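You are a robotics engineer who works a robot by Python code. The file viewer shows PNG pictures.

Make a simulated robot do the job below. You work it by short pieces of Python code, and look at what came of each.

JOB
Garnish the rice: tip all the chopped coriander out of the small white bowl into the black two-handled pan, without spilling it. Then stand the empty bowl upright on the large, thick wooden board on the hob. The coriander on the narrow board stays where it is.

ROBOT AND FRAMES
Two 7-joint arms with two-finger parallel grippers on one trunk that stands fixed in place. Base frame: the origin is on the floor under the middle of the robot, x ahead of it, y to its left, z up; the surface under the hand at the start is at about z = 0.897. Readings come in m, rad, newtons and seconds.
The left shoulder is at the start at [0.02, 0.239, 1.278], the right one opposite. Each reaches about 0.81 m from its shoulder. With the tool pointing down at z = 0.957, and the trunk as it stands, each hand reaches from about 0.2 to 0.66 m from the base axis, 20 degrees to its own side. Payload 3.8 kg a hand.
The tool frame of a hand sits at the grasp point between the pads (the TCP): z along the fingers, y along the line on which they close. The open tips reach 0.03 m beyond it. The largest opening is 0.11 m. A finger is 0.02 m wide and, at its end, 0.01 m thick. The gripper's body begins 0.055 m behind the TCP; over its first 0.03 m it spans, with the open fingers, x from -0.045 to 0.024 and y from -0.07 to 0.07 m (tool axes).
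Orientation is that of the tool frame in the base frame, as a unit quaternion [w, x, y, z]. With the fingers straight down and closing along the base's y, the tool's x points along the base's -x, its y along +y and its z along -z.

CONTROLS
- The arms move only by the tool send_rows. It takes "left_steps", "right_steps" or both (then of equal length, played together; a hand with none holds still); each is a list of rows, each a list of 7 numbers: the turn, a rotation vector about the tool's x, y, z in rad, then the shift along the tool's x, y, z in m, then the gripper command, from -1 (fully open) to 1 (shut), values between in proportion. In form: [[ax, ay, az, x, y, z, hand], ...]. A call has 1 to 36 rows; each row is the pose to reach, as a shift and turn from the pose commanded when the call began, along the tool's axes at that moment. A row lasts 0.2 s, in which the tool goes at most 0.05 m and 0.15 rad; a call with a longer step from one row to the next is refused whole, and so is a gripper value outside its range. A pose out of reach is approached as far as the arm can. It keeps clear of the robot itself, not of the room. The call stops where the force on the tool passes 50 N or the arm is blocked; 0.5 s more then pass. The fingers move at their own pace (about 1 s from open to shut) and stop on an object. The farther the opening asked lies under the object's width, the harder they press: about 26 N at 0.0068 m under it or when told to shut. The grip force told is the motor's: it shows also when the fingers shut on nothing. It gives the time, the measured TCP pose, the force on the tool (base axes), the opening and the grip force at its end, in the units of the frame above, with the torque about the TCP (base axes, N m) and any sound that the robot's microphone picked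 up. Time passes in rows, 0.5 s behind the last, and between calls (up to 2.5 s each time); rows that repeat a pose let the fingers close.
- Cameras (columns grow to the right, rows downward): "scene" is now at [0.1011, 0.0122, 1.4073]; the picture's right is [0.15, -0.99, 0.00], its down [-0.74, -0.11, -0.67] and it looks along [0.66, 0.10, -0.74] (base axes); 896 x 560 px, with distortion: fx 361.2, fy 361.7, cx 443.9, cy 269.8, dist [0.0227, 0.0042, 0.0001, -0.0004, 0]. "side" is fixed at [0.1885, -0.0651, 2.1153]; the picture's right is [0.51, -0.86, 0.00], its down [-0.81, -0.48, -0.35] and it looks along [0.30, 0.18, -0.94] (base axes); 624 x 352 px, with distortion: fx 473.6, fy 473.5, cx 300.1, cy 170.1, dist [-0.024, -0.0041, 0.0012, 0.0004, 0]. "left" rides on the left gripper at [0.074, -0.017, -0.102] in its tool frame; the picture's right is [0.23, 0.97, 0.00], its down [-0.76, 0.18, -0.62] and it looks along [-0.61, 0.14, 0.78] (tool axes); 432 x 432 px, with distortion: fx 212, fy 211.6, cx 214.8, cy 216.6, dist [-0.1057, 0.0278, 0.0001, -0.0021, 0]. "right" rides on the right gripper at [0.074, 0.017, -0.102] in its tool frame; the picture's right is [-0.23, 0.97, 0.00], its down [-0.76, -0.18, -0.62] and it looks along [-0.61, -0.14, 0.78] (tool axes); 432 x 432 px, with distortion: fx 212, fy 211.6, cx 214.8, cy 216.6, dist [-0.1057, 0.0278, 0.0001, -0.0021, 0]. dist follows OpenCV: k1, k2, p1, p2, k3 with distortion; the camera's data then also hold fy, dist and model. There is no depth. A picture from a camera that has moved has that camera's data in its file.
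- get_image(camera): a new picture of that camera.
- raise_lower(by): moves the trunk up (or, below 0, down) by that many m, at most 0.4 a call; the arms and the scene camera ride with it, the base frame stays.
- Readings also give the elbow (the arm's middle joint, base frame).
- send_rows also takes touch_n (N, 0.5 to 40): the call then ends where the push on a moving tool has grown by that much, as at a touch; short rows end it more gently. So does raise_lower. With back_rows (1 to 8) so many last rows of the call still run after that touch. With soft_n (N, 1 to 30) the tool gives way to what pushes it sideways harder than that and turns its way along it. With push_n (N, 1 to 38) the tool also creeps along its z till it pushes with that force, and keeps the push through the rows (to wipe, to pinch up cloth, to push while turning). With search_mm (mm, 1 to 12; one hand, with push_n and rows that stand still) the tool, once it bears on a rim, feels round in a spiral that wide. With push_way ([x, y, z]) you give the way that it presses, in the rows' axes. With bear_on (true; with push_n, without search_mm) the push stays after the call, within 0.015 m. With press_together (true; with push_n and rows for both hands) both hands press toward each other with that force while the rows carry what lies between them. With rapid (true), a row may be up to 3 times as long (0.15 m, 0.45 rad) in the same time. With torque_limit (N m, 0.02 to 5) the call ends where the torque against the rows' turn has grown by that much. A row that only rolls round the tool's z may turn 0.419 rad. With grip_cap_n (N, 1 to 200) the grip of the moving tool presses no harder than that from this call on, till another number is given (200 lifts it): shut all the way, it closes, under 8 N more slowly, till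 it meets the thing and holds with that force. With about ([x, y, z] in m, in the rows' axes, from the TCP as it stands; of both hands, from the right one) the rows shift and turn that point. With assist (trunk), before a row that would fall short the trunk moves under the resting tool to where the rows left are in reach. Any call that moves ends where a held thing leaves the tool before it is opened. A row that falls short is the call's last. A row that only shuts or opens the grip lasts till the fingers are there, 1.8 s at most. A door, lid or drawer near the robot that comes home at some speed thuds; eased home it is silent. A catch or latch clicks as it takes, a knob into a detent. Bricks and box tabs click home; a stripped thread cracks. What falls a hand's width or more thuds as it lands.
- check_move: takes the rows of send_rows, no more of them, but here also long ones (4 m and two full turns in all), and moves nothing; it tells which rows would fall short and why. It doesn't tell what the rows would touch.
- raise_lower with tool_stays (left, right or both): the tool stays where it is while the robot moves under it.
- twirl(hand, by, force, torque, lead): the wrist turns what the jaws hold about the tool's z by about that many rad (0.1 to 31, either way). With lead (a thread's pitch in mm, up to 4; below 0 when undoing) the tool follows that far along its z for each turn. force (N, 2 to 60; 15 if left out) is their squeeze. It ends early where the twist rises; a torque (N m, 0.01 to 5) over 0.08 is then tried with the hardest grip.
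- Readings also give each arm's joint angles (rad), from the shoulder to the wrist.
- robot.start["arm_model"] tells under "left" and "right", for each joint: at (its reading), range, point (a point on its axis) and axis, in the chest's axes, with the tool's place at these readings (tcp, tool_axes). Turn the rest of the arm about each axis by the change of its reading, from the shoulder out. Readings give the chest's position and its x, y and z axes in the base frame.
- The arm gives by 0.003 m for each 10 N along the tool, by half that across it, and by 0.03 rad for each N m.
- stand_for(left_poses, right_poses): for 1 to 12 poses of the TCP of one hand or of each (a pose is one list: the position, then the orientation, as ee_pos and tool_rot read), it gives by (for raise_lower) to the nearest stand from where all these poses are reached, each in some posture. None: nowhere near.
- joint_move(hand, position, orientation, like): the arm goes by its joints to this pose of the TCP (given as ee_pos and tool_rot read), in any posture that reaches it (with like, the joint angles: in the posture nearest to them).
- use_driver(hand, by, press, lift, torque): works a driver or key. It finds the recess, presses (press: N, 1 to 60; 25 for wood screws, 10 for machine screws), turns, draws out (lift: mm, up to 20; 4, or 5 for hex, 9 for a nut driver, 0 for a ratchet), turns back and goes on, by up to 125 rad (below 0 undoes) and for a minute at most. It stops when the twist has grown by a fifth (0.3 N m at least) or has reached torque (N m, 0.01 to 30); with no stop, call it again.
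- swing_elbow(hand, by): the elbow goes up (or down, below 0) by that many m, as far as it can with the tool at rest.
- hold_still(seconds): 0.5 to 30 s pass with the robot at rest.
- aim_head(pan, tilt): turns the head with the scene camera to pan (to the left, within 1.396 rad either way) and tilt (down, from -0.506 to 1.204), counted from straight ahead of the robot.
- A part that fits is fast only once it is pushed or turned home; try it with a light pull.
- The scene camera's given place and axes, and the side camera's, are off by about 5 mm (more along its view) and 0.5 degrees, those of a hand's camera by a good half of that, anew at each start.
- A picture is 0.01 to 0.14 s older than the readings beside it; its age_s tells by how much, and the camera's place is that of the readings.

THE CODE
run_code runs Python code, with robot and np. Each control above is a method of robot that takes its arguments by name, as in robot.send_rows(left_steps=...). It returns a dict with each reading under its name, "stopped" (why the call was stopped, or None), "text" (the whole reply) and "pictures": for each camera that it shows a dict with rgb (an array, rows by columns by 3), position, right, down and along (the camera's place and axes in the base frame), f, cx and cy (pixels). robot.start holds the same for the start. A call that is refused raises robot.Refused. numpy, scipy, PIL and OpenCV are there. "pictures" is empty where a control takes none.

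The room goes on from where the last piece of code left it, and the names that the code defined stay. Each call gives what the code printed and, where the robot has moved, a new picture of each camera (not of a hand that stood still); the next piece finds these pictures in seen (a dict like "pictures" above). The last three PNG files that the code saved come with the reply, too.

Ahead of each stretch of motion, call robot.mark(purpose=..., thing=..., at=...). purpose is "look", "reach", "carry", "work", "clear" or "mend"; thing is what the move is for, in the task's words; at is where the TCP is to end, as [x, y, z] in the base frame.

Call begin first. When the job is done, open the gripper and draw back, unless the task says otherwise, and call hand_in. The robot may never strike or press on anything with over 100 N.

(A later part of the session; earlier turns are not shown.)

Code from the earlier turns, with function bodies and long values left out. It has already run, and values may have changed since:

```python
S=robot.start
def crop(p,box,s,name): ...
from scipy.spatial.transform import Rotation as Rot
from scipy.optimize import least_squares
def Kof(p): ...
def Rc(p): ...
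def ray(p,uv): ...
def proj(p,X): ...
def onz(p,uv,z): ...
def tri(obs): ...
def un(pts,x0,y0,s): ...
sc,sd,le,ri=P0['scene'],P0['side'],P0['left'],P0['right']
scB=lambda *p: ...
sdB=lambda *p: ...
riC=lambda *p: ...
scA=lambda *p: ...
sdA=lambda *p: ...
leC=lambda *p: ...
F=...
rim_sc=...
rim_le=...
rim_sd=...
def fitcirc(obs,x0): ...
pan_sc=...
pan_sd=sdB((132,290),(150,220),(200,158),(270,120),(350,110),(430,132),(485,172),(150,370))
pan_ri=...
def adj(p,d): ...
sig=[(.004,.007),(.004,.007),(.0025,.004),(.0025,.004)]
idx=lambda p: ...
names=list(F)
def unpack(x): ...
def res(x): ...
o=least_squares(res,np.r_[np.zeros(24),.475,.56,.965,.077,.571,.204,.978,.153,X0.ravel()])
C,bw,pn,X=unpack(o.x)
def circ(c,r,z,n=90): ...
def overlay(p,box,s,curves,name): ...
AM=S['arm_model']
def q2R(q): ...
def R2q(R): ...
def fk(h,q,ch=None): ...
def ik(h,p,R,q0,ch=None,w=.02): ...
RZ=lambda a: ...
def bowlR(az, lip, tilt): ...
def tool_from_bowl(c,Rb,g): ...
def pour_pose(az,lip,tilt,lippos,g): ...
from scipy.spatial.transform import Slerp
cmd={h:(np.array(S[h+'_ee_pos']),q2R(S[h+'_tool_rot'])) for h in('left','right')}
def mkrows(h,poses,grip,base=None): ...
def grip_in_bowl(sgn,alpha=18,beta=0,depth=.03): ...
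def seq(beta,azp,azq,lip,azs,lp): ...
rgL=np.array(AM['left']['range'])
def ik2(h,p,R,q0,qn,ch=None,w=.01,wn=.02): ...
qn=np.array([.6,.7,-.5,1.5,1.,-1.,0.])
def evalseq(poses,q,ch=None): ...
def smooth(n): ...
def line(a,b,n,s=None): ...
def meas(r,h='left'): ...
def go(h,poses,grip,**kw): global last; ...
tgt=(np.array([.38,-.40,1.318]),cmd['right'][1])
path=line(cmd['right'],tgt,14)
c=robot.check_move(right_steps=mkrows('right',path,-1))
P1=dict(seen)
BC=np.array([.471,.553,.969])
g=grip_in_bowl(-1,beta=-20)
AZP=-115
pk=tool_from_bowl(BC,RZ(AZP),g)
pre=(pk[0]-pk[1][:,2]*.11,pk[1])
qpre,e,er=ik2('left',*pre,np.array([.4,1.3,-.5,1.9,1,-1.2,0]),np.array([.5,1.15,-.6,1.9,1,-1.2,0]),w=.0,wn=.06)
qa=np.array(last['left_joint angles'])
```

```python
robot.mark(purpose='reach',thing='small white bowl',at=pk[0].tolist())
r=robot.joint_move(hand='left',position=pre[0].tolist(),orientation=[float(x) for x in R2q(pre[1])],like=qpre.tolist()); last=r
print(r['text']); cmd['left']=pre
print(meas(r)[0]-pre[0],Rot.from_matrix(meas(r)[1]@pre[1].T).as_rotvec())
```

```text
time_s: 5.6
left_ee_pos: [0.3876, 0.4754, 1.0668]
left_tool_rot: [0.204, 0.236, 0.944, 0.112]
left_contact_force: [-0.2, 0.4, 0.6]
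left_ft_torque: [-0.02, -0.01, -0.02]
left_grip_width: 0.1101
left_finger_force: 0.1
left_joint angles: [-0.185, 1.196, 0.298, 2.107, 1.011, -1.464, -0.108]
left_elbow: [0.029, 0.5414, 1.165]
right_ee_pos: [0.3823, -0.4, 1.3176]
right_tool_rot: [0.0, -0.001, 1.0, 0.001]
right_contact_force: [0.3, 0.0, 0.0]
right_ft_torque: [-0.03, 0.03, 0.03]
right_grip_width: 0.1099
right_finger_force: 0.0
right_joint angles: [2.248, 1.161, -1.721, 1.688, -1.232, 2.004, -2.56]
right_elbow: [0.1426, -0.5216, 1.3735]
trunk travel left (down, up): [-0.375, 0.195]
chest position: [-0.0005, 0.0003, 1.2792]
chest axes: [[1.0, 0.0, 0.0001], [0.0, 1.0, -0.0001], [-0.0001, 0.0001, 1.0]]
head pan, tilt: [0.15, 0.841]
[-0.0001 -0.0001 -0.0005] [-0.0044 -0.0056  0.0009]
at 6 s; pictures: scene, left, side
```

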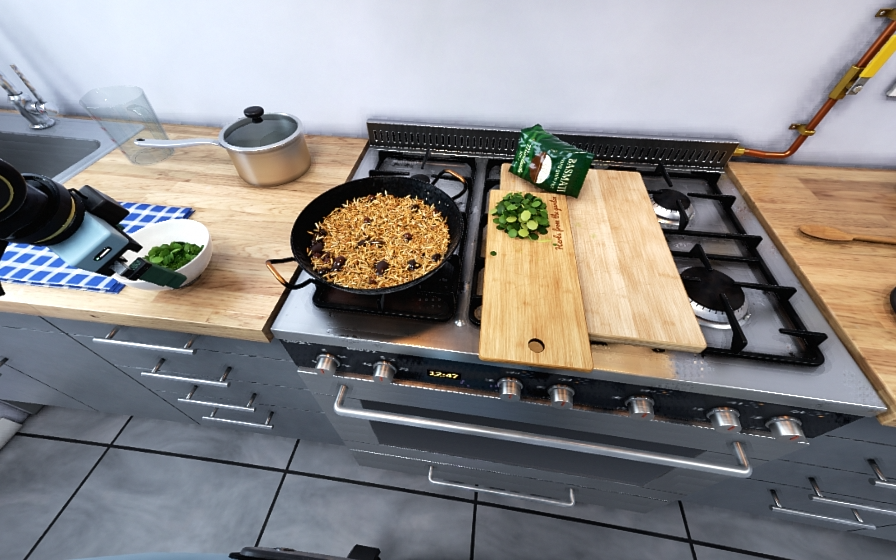

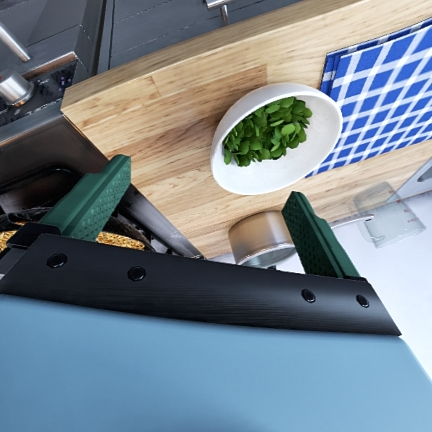

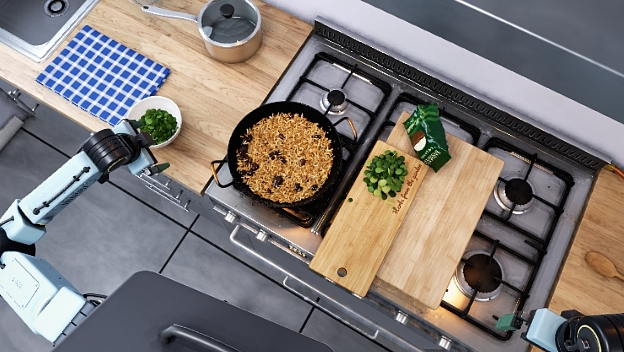

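```python
P2=dict(seen); l2=P2['left']; T2=meas(last)
print({k:v for k,v in l2.items() if k!='rgb'})
print('cam in tool',T2[1].T@(l2['position']-T2[0]),T2[1].T@Rc(l2))
Ts=meas(S); print('start',Ts[1].T@(le['position']-Ts[0]),Ts[1].T@Rc(le))
def tips(T,w):
    out=[]
    for s in(-1,1):
        c=np.array([[-.01,s*w/2,-.02],[-.01,s*w/2,.03],[.01,s*w/2,.03],[.01,s*w/2,-.02]]); out.append((T[0]+c@T[1].T,(255,255,0)))
    return out
overlay(l2,(195,70,355,230),7,[(circ(bw,bw[3],bw[2]),(255,0,0))]+tips(T2,.11),'a.png')
overlay(l2,(30,130,380,300),3.5,tips(T2,.11),'b.png')
crop(l2,(195,70,355,230),7,'c.png')
```

```text
{'position': array([0.2753, 0.485 , 1.1289]), 'right': array([0.2071, 0.9519, 0.2255]), 'down': array([ 0.4133, -0.2941,  0.8618]), 'along': array([ 0.8867, -0.0852, -0.4544]), 'f': 212.0, 'cx': 214.8, 'cy': 216.6, 'fy': 211.6, 'dist': array([-0.1057,  0.0278,  0.0001, -0.0021,  0.    ]), 'model': 'radial', 'age_s': 0.093}
cam in tool [ 0.0746 -0.0175 -0.1034] [[ 0.2255 -0.7634 -0.6053]
 [ 0.9742  0.1761  0.1409]
 [-0.001  -0.6215  0.7834]]
start [ 0.0749 -0.0185 -0.1027] [[ 0.2272 -0.7603 -0.6085]
 [ 0.9738  0.1782  0.1409]
 [ 0.0013 -0.6246  0.7809]]
at 6 s; pictures: a.png, b.png, c.png
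```

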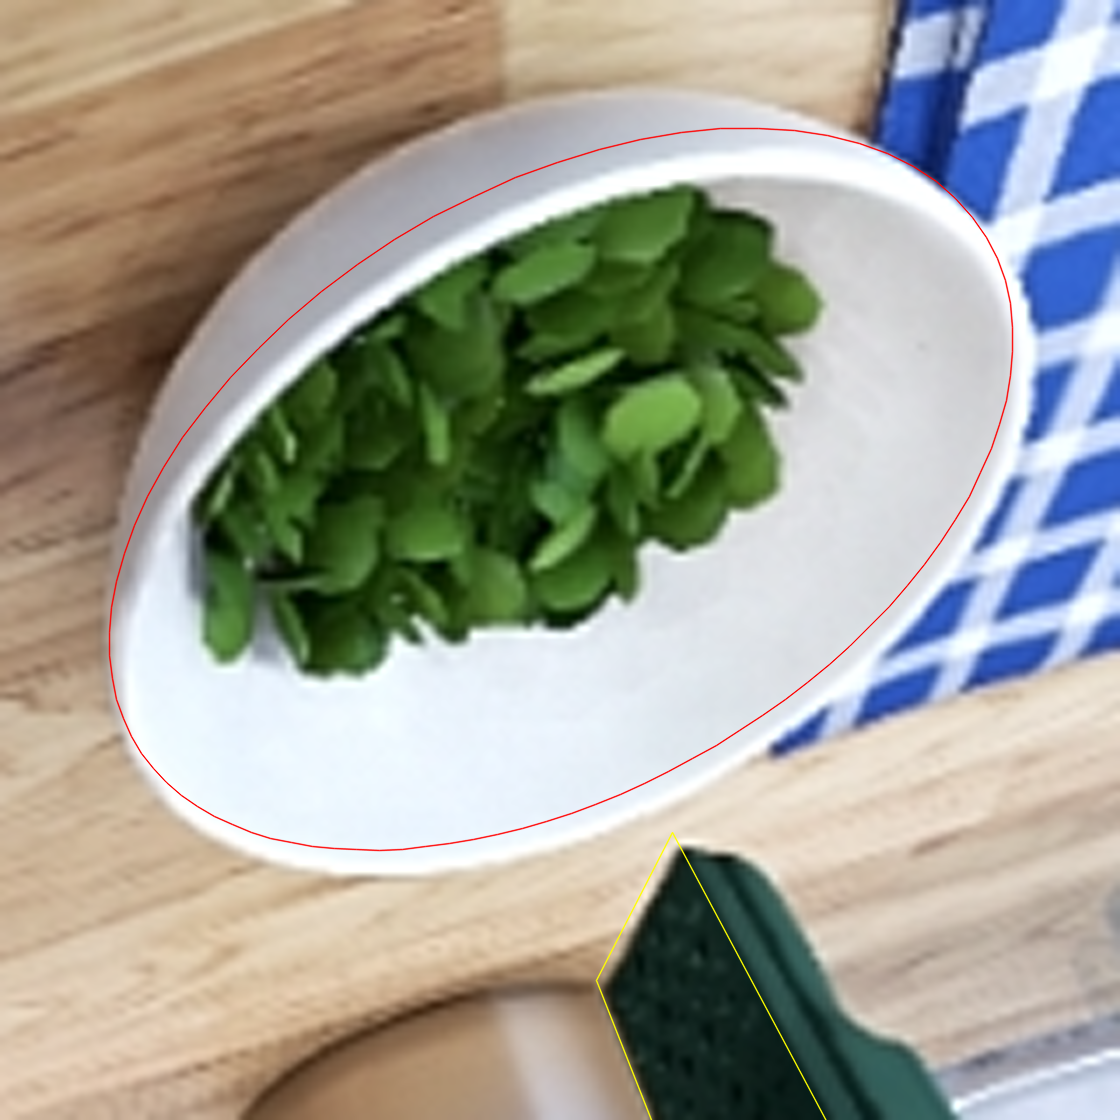

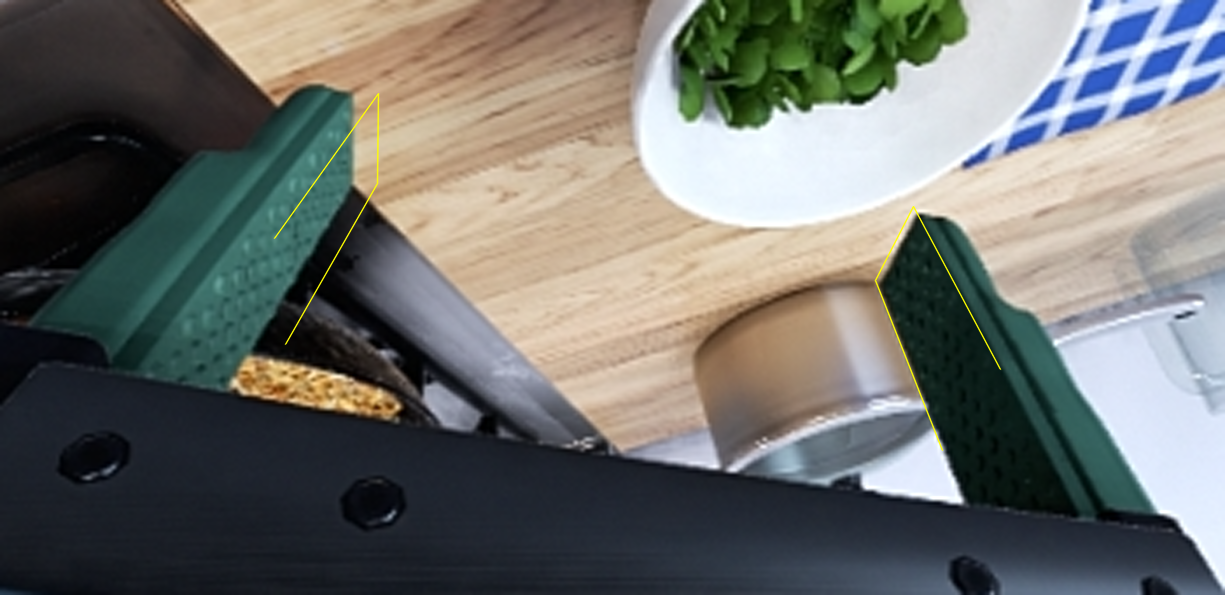

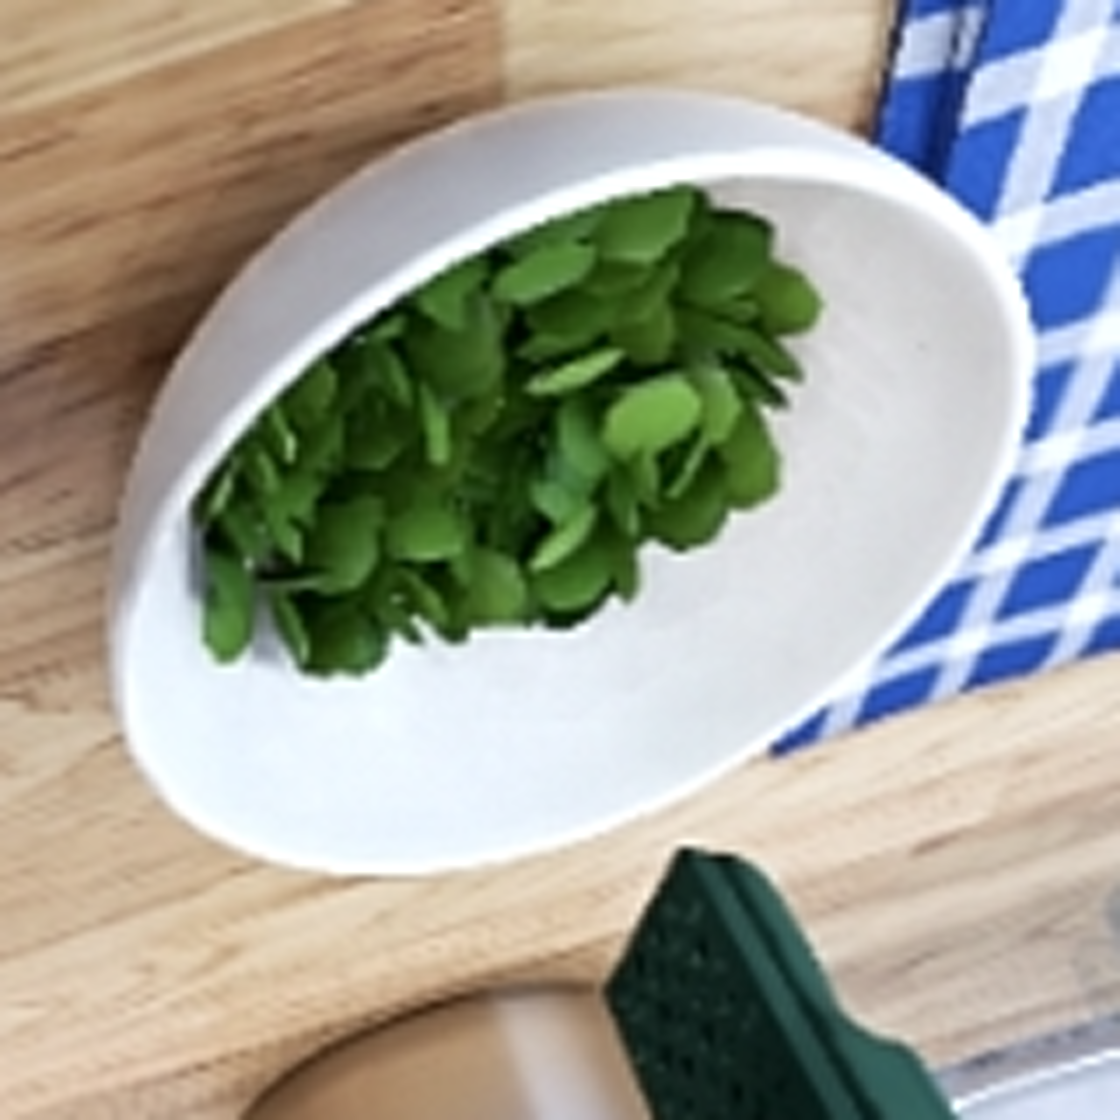

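```python
l2C=lambda *p:un(p,195,70,7)
rim_l2=l2C((124,700),(150,780),(230,850),(380,876),(540,851),(700,792),(850,690),(960,562),(1022,440),(1034,345),(1005,255),(930,186),(830,151),(740,146),(620,168),(500,215),(380,285),(270,380),(185,480),(135,590))
def adjT(p,Rt,d):
    return adj(p,np.r_[Rt@d[:3],Rt@d[3:6]])
F2={'leafbowl':l2C((654,412)),'cloth1':l2C((772,752))}
def res2(x):
    C,b,pn,X=unpack(x[:-3]); r=[]
    C[2]=adjT(le,Ts[1],x[12:18]); L2=adjT(l2,T2[1],x[12:18])
    for i in range(4): r+=list(x[6*i:6*i+3]/sig[i][0])+list(x[6*i+3:6*i+6]/sig[i][1])
    for k,Xk in zip(names,X):
        for p,uv in F[k]: r+=list((proj(C[idx(p)],Xk)[0]-uv.ravel())/1.0)
        if k in F2: r+=list((proj(L2,Xk)[0]-F2[k].ravel())/1.0)
        if k.startswith('cloth'): r.append((Xk[2]-0.900)/.004)
    for p,uv,s in [(C[0],rim_sc,.002),(C[2],rim_le,.002),(C[1],rim_sd,.003),(L2,rim_l2,.001)]:
        Y=onz(p,uv,b[2]); r+=list((np.linalg.norm(Y[:,:2]-b[:2],axis=1)-b[3]-(0 if s==.001 else x[-1]))/s)
    for p,uv in [(sc,pan_sc),(ri,pan_ri),(sd,pan_sd)]:
        Y=onz(C[idx(p)],uv,pn[2]); r+=list((np.linalg.norm(Y[:,:2]-pn[:2],axis=1)-pn[3])/.003)
    # finger tip corners, with free half-gap and tip length
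    w,t=.055+x[-3],.03+x[-2]
    tp=np.array([[.01,-w,t],[-.01,-w,t],[.01,w,t],[-.01,w,t]])@T2[1].T+T2[0]
    obs=np.r_[un([(352,93),(353,185)],30,130,3.5),l2C((682,847),(604,990))]
    r+=list((proj(L2,tp)-obs).ravel()/1.0)+[x[-3]/.002,x[-2]/.002,x[-1]/.001]
    return np.array(r)
o2=least_squares(res2,np.r_[o.x,0,0,0])
C,bw,pn,X=unpack(o2.x[:-3]); dL=o2.x[12:18]; C[2]=adjT(le,Ts[1],dL); L2=adjT(l2,T2[1],dL)
print(o2.x[:24].reshape(4,6),o2.x[-3:]); print('bowl',bw,'pan',pn,'rms',np.sqrt(np.mean(o2.fun**2)))
for k,x in zip(names,X): print(k,x)
prof=[(bw[3],0),(bw[3]-.0025,.012),(bw[3]-.007,.024),(bw[3]-.016,.038),(bw[3]-.028,.05)]
overlay(L2,(195,70,355,230),7,[(circ(bw,r,bw[2]-d),(255,0,0)) for r,d in prof]+tips(T2,.11),'a.png')
print('leaf at right wall',tri([(L2,l2C((226,605))),(C[2],leC(268,388)),(C[1],sdA(618,466))]))
print('leaf at right wall',tri([(L2,l2C((226,605))),(C[2],leC(268,388))]))
Lq=seq(-20,-115,-90,90,-200,np.array([.555,.185,1.0]))
print(robot.check_move(left_steps=mkrows('left',[x[1] for x in Lq],-1))['text'])
```

```text
[[ 0.0065  0.005   0.0045  0.0026  0.0052 -0.0048]
 [-0.0016  0.0002 -0.0007 -0.002   0.0014 -0.0007]
 [-0.0011  0.0007  0.003  -0.0046  0.002  -0.006 ]
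 [-0.0001 -0.0003  0.0021  0.0003 -0.0016  0.0018]] [ 0.0018 -0.0005  0.    ]
bowl [0.4694 0.5533 0.9785 0.0752] pan [0.5647 0.2011 0.9909 0.1486] rms 0.5985259617129379
hole [ 0.3772 -0.0704  0.9705]
narrow FL [0.3486 0.0066 0.9685]
narrow FR [ 0.3521 -0.1426  0.971 ]
narrow BL [0.7312 0.0137 0.9662]
narrow BR [ 0.7263 -0.1358  0.9712]
big FR [ 0.4145 -0.3028  0.9639]
big BR [ 0.8465 -0.3026  0.96  ]
big BL [ 0.8472 -0.0059  0.956 ]
leaf [ 0.5446 -0.002   0.9716]
raisin [0.4973 0.1831 0.96  ]
raisin2 [0.5749 0.1539 0.961 ]
handleL [0.4214 0.3182 1.0052]
handleR [0.7059 0.0845 1.0107]
cloth1 [0.6489 0.6476 0.9068]
cloth2 [0.4181 0.6407 0.9041]
leafbowl [0.4708 0.5817 0.9438]
hobFL [0.3876 0.3505 0.8987]
leaf at right wall (array([0.4932, 0.5033, 0.9378]), [array([0.8, 0.6]), array([0.5, 0.4]), array([0.5, 1. ])])
leaf at right wall (array([0.4934, 0.5022, 0.936 ]), [array([-0.2, -0. ]), array([0.1, 0.1])])
every row is in reach
at 6 s; pictures: scene, side, a.png
```

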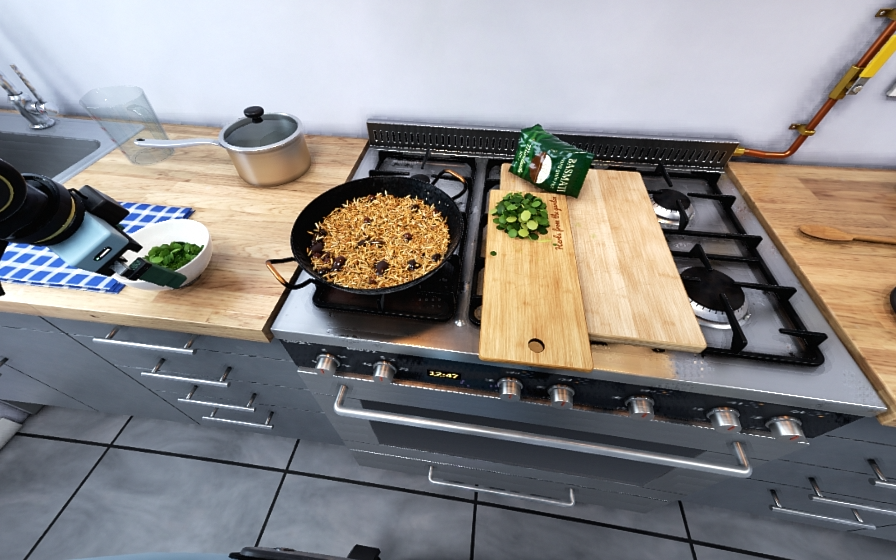

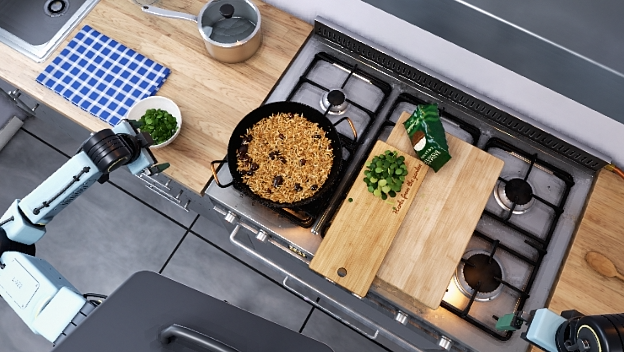

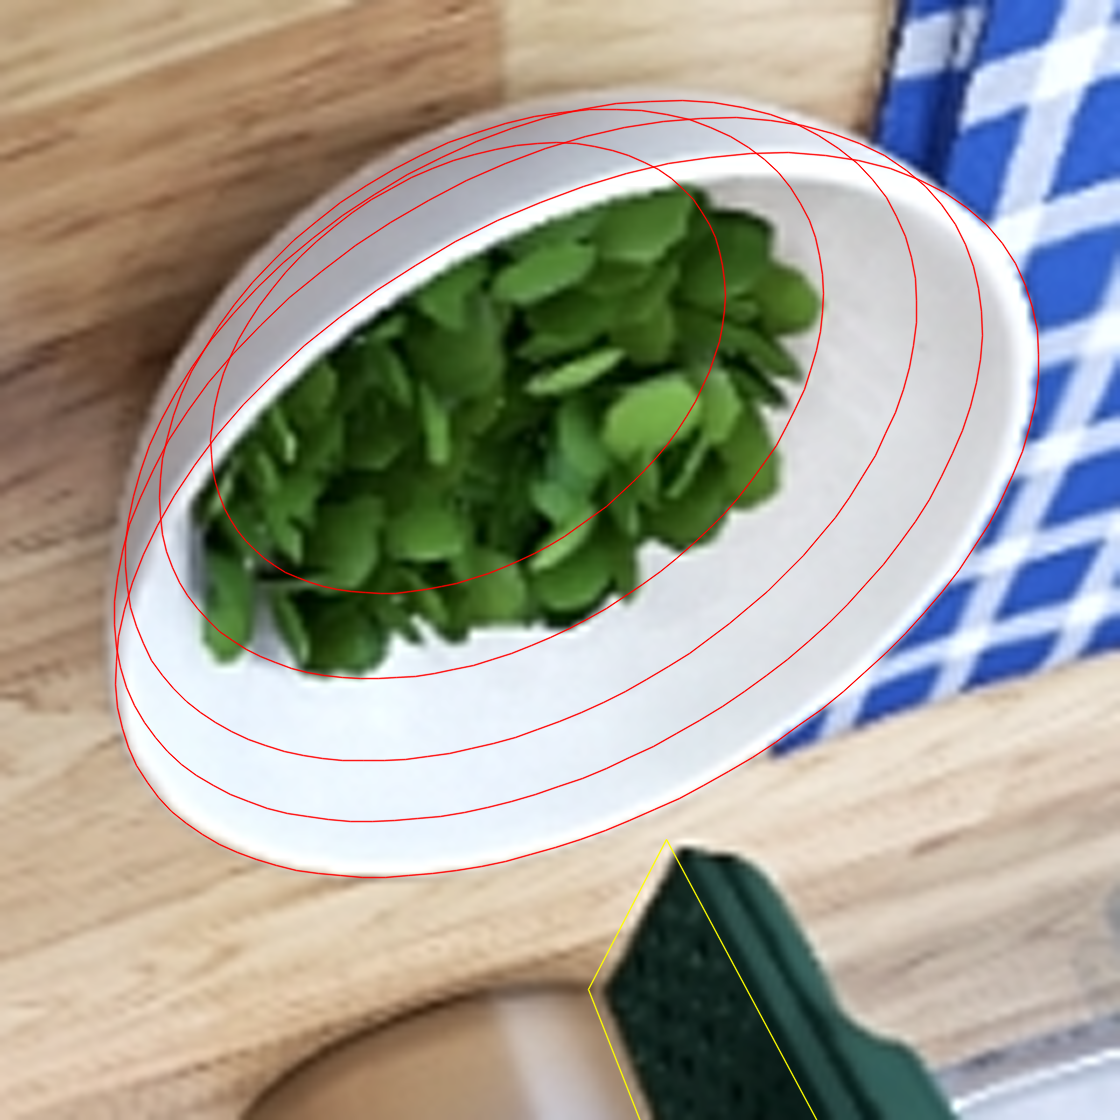

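```python
sil=[(L2,l2C((112,560),(135,440),(180,345),(260,250),(360,172),(460,122),(560,96),(660,89),(760,105),(850,137))),
     (C[0],un([(1045,320),(1051,400),(1035,500),(985,585),(900,660),(800,717),(680,755),(560,767),(430,755),(310,722)],95,205,9))]
def silres(x):
    ds=np.linspace(0,.065,66); rr=bw[3]-x[0]*ds-x[1]*ds**2-x[2]*ds**4; r=[]
    for p,uv in sil:
        D=np.array([np.linalg.norm(onz(p,uv,bw[2]-d)[:,:2]-bw[:2],axis=1)-q for d,q in zip(ds,rr)]); r+=list(D.min(0))
    return np.array(r)
os_=least_squares(silres,[.1,6,100],x_scale=[.1,5,500]); xs=os_.x
rp=lambda d:bw[3]-xs[0]*d-xs[1]*d**2-xs[2]*d**4
print(xs,np.std(os_.fun),[(d,round(rp(d),4)) for d in(0,.01,.02,.03,.04,.05,.06)])
AL=float(np.clip(np.degrees(np.arctan((rp(0)-rp(.028))/.028)),12,19)); print('alpha',AL)
BC=np.array([bw[0],bw[1],.9765]); RB=.0752
g=grip_in_bowl(-1,alpha=AL,beta=-20,depth=.031)
pk=tool_from_bowl(BC,RZ(AZP),g); print(pk)
a=cmd['left']; n=9; s=smooth(n)
path=[]
for u in s:
    v=min(1,u/.6); mid=(pk[0]-pk[1][:,2]*.11*(1-u)); off=(a[0]-(pk[0]-pk[1][:,2]*.11))*(1-v)
    path.append((mid+off,Slerp([0,1],Rot.from_matrix([a[1],pk[1]]))(v).as_matrix()))
gw=lambda w:1-2*w/.11
robot.mark(purpose='reach',thing='small white bowl',at=pk[0].tolist())
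r=go('left',path,gw(.034))
```

```text
[   0.2186    0.8351 2036.0049] 0.000825802581542615 [(0, np.float64(0.0752)), (0.01, np.float64(0.0729)), (0.02, np.float64(0.0701)), (0.03, np.float64(0.0662)), (0.04, np.float64(0.0599)), (0.05, np.float64(0.0494)), (0.06, np.float64(0.0326))]
alpha 15.995905769941535
(array([0.4341, 0.4893, 0.9756]), array([[-0.8118,  0.4063,  0.4194],
       [ 0.4826,  0.8712,  0.0901],
       [-0.3288,  0.2756, -0.9033]]))
time_s: 7.8
left_ee_pos: [0.4337, 0.4903, 0.9753]
left_tool_rot: [0.199, 0.235, 0.946, 0.098]
left_contact_force: [0.0, 0.6, -0.2]
left_ft_torque: [0.01, 0.02, -0.04]
left_grip_width: 0.034
left_finger_force: 0.0
left_joint angles: [0.066, 1.084, -0.084, 1.815, 0.89, -1.281, -0.211]
left_elbow: [0.0603, 0.5247, 1.1287]
right_ee_pos: [0.3822, -0.4, 1.3178]
right_tool_rot: [0.0, -0.001, 1.0, 0.0]
right_contact_force: [-0.2, 0.7, 0.1]
right_ft_torque: [0.01, -0.03, 0.01]
right_grip_width: 0.1099
right_finger_force: 0.1
right_joint angles: [2.248, 1.161, -1.721, 1.688, -1.232, 2.004, -2.56]
right_elbow: [0.1426, -0.5216, 1.3735]
left joints allow a turn about the tool's z of: [2.967, -5.76]
trunk travel left (down, up): [-0.375, 0.195]
chest position: [-0.0004, 0.0002, 1.2791]
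chest axes: [[1.0, 0.0, 0.0001], [0.0, 1.0, 0.0], [-0.0001, 0.0, 1.0]]
head pan, tilt: [0.15, 0.841]
err [-0.0004  0.001  -0.0003] [ 0.0024 -0.0037 -0.0008]
at 8 s; pictures: scene, left, side
```

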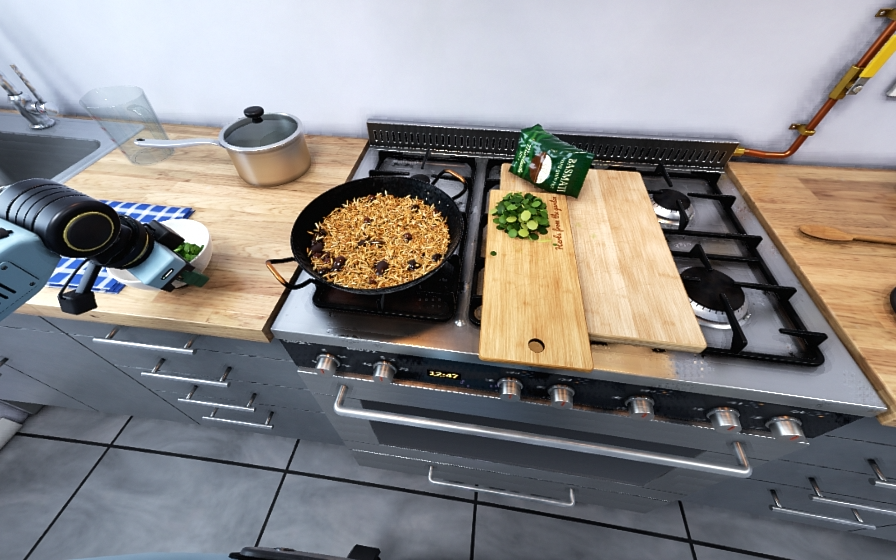

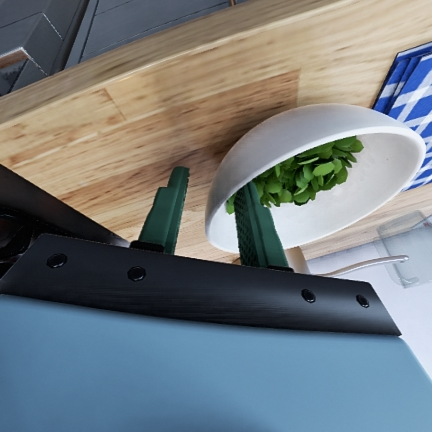

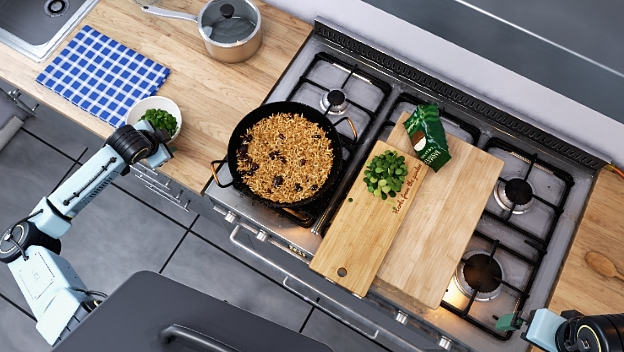

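```python
P3=dict(seen); T3=meas(last); L3=adjT(P3['left'],T3[1],dL)
overlay(L3,(140,90,432,270),4.2,[(circ(bw,rp(d),bw[2]-d),(255,0,0)) for d in(0,.015,.03,.045)]+tips(T3,.034),'a.png')
crop(L3,(140,90,432,270),4.2,'b.png')
```

```text
at 8 s; pictures: a.png, b.png
```

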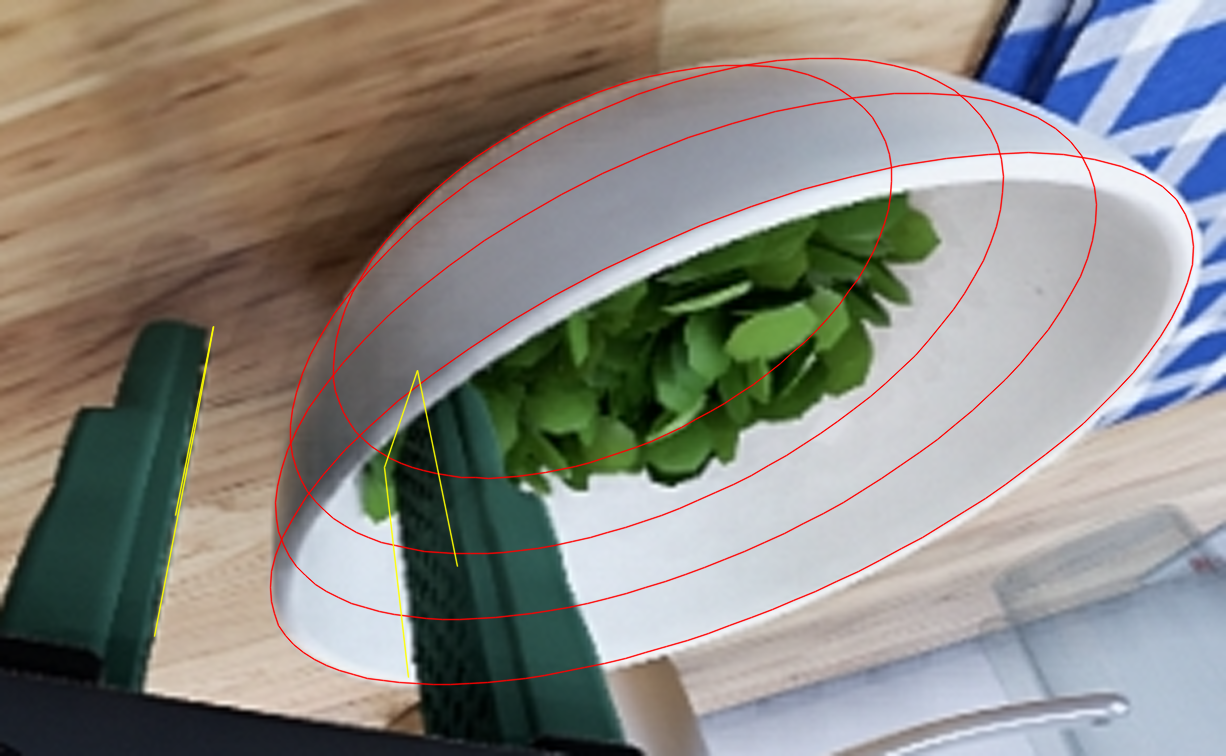

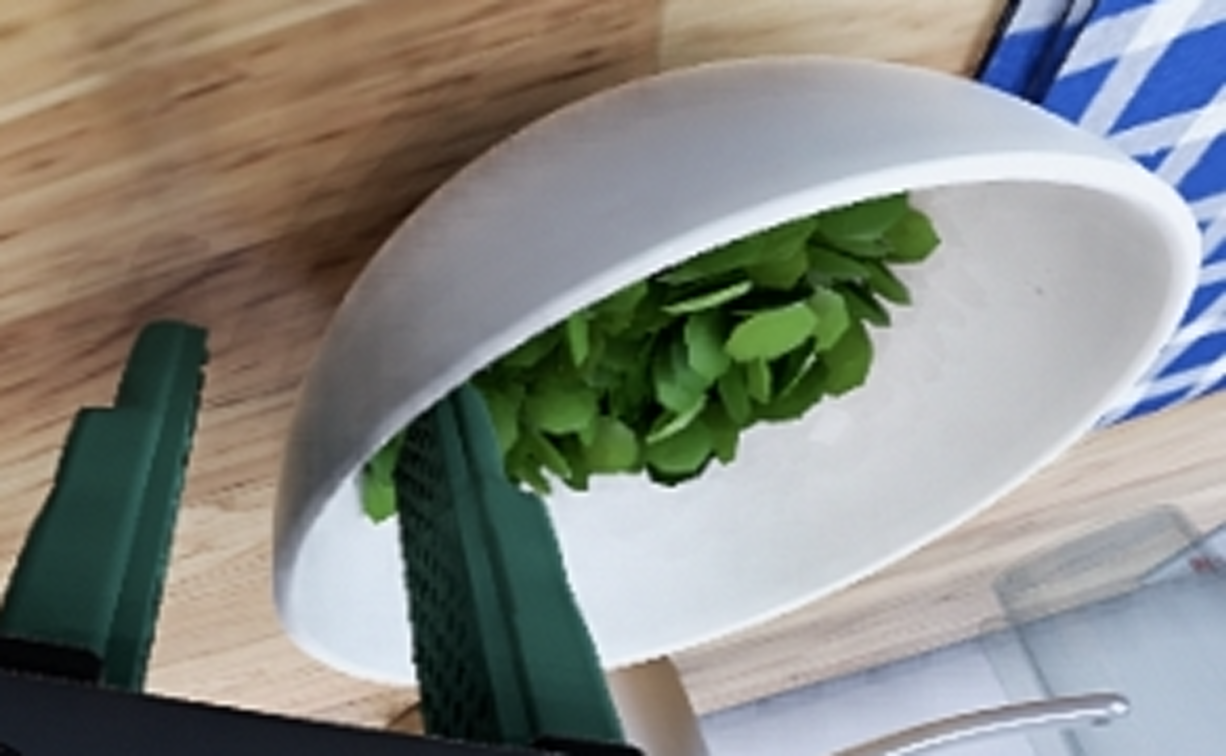

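```python
robot.mark(purpose='reach',thing='small white bowl',at=pk[0].tolist())
r=go('left',[pk],1.0)
Pg=dict(r['pictures']); Tg=meas(r); rg_=r
if 0.001<r['left_grip_width']<0.012 and r['left_finger_force']>15 and not r['stopped']:
    up=(pk[0]+[0,0,.05],pk[1])
    robot.mark(purpose='carry',thing='small white bowl with the coriander, to the pan',at=up[0].tolist())
    r=go('left',line(pk,up,5),1.0)
```

```text
time_s: 8.5
left_ee_pos: [0.4335, 0.4901, 0.9749]
left_tool_rot: [0.199, 0.235, 0.946, 0.098]
left_contact_force: [0.2, -0.6, 0.4]
left_mean force: [-0.2, -0.35, 0.18]
left_ft_torque: [-0.04, -0.01, -0.05]
left_grip_width: 0.012
left_finger_force: 26.1
left_joint angles: [0.066, 1.084, -0.084, 1.815, 0.89, -1.281, -0.211]
left_elbow: [0.0598, 0.5228, 1.1279]
right_ee_pos: [0.3823, -0.4, 1.3177]
right_tool_rot: [0.0, -0.001, 1.0, 0.0]
right_contact_force: [0.1, 0.0, 0.1]
right_mean force: [-0.13, -0.13, -0.22]
right_ft_torque: [0.01, -0.02, 0.0]
right_grip_width: 0.1099
right_finger_force: 0.0
right_joint angles: [2.248, 1.161, -1.721, 1.688, -1.232, 2.004, -2.56]
right_elbow: [0.1426, -0.5216, 1.3735]
left joints allow a turn about the tool's z of: [2.967, -5.76]
trunk travel left (down, up): [-0.375, 0.195]
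chest position: [-0.0003, 0.0002, 1.2791]
chest axes: [[1.0, 0.0, 0.0], [0.0, 1.0, 0.0], [0.0, 0.0, 1.0]]
head pan, tilt: [0.15, 0.841]
err [-0.0006  0.0008 -0.0007] [ 0.0024 -0.0037 -0.0008]
at 9 s; pictures: scene, left, side
```

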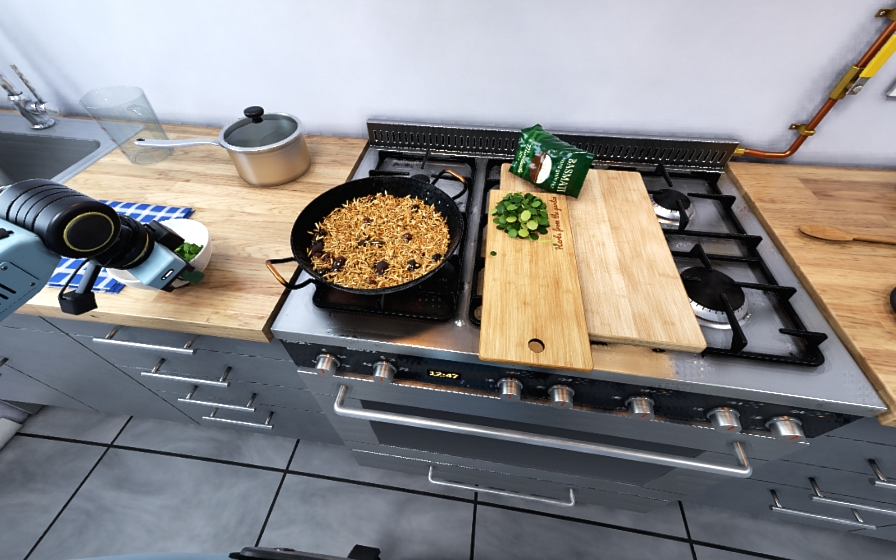

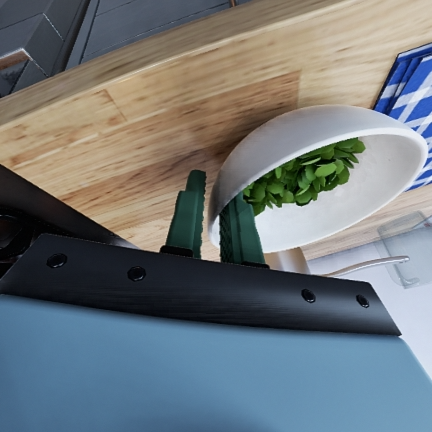

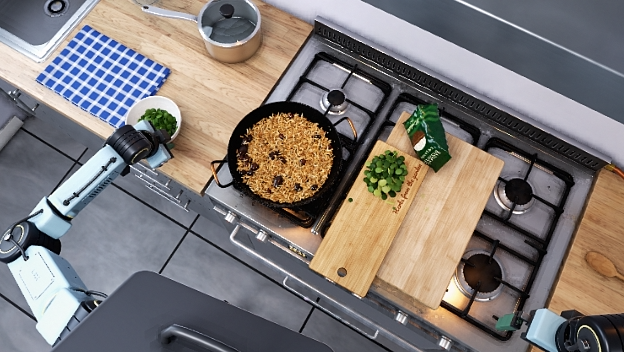

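```python
r=robot.get_image(camera='left'); print(r['text'])
p=r['pictures']['left']; L4=adjT(p,Tg[1],dL)
overlay(L4,(160,130,300,270),8,[(circ(bw,rp(d),bw[2]-d,300),(255,0,0)) for d in(0,.015,.03)]+tips(Tg,.012),'a.png')
crop(L4,(160,130,300,270),8,'b.png')
```

```text
taken
at 12 s; pictures: a.png, b.png
```

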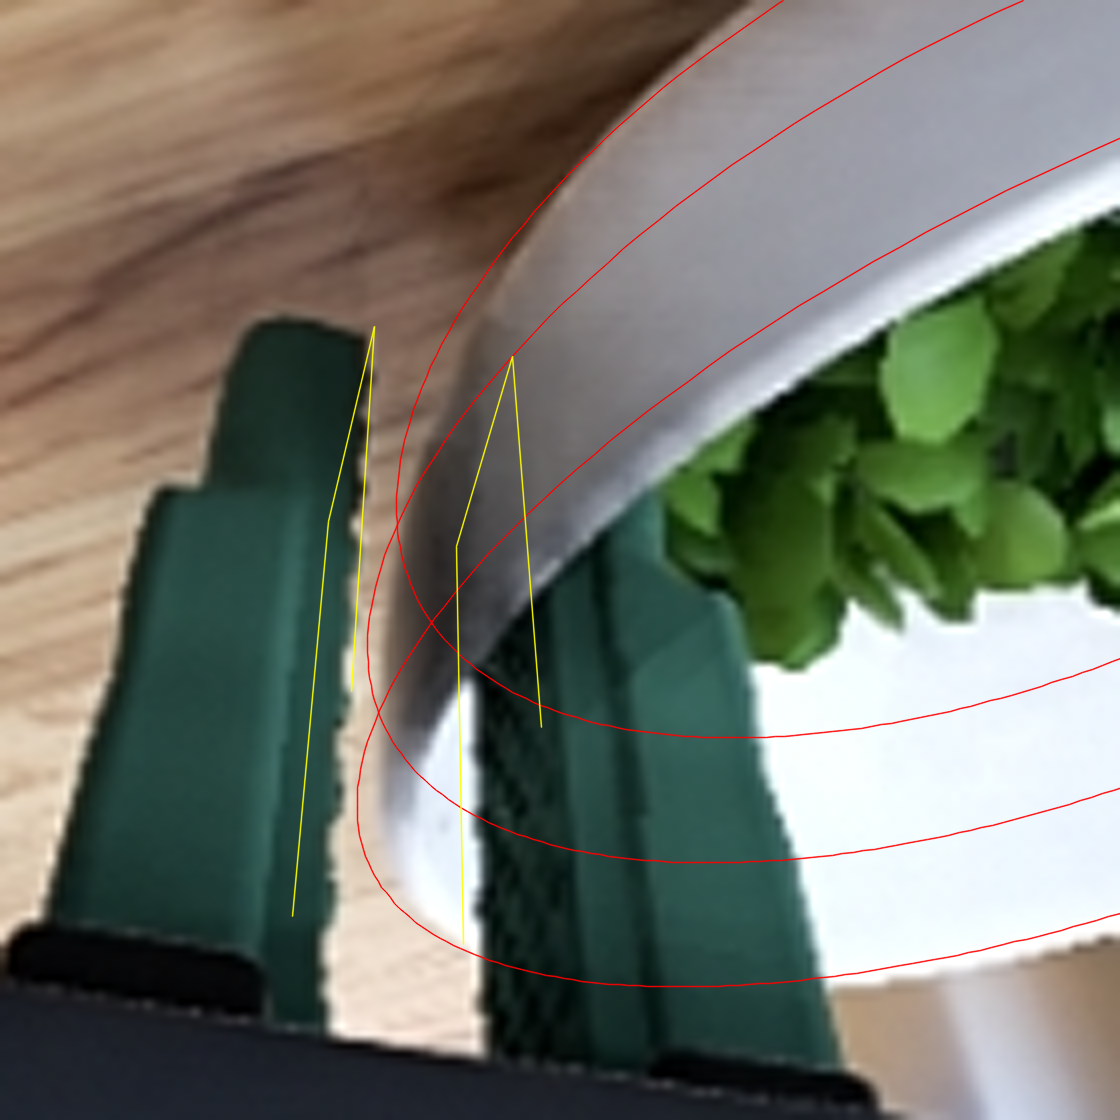

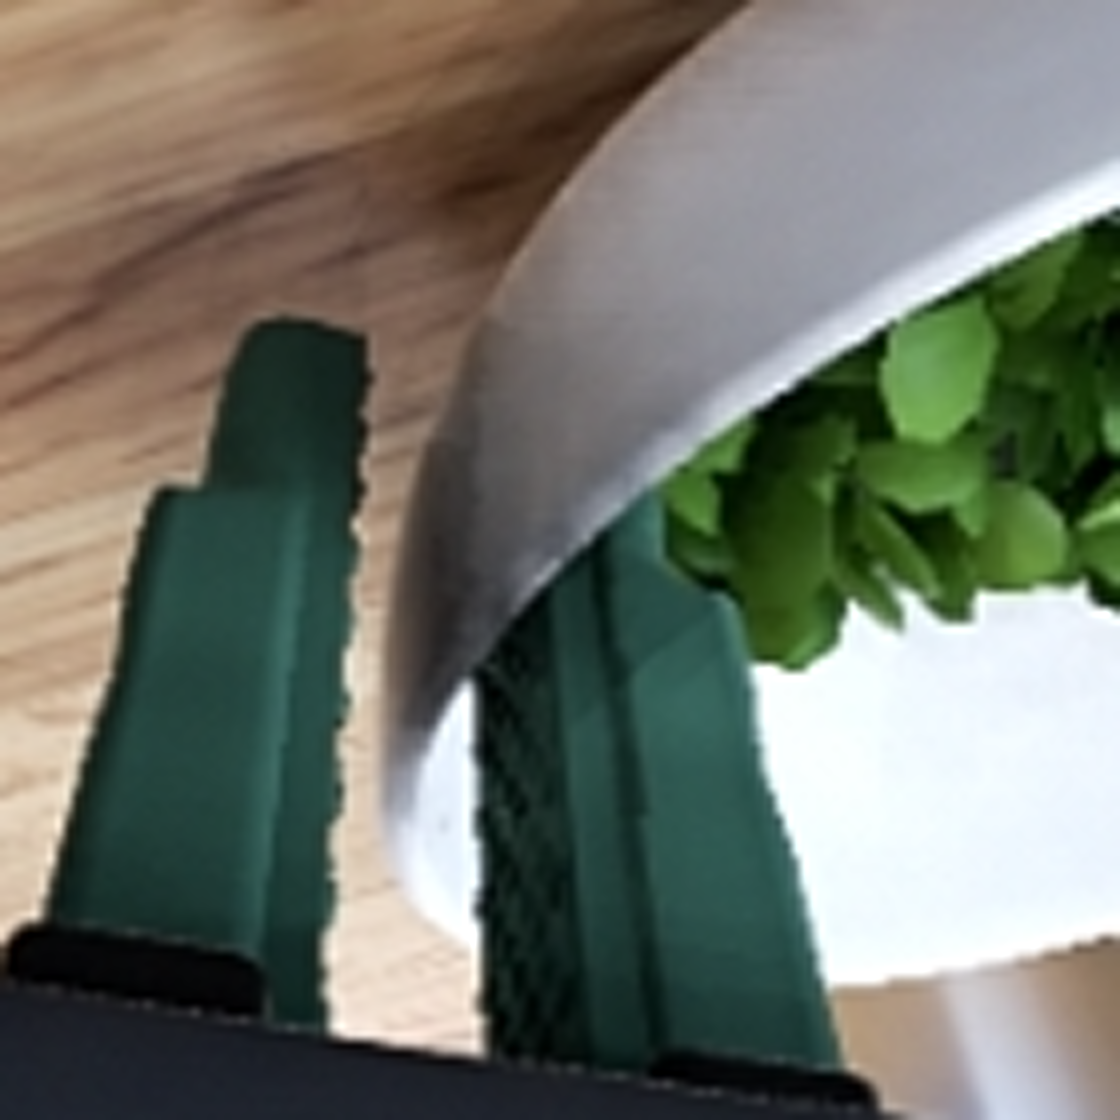

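```python
up=(pk[0]+[0,-.005,.06],pk[1])
robot.mark(purpose='carry',thing='small white bowl with the coriander, to the pan',at=up[0].tolist())
r=go('left',line(pk,up,6),1.0)
T5=meas(r); p=robot.get_image(camera='left')['pictures']['left']; L5=adjT(p,T5[1],dL)
def carried(Xw,Ta,Tb): return ((Xw-Ta[0])@Ta[1])@Tb[1].T+Tb[0]
overlay(L5,(140,90,432,270),4.2,[(carried(circ(bw,rp(d),bw[2]-d),Tg,T5),(255,0,0)) for d in(0,.03)],'a.png')
overlay(L4,(140,90,432,270),4.2,[(circ(bw,rp(d),bw[2]-d),(255,0,0)) for d in(0,.03)],'b.png')
```

```text
time_s: 13.6
left_ee_pos: [0.434, 0.4854, 1.037]
left_tool_rot: [0.198, 0.234, 0.947, 0.096]
left_contact_force: [0.5, 0.4, -3.5]
left_ft_torque: [-0.19, 0.14, 0.04]
left_grip_width: 0.012
left_finger_force: 26.6
left_joint angles: [0.143, 1.152, -0.047, 1.89, 0.981, -1.408, -0.175]
left_elbow: [0.0693, 0.5337, 1.152]
right_ee_pos: [0.3825, -0.3997, 1.3178]
right_tool_rot: [0.0, -0.001, 1.0, 0.0]
right_contact_force: [0.8, -0.3, -0.7]
right_ft_torque: [-0.03, -0.02, -0.03]
right_grip_width: 0.1099
right_finger_force: 0.1
right_joint angles: [2.248, 1.161, -1.721, 1.688, -1.232, 2.004, -2.56]
right_elbow: [0.1426, -0.5216, 1.3735]
left joints allow a turn about the tool's z of: [2.967, -5.411]
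trunk travel left (down, up): [-0.375, 0.195]
chest position: [-0.0001, 0.0005, 1.2791]
chest axes: [[1.0, 0.0, -0.0002], [0.0, 1.0, -0.0002], [0.0002, 0.0002, 1.0]]
head pan, tilt: [0.15, 0.841]
err [-0.0001  0.0011  0.0014] [-0.0016 -0.0007  0.001 ]
at 14 s; pictures: scene, left, side, a.png, b.png
```

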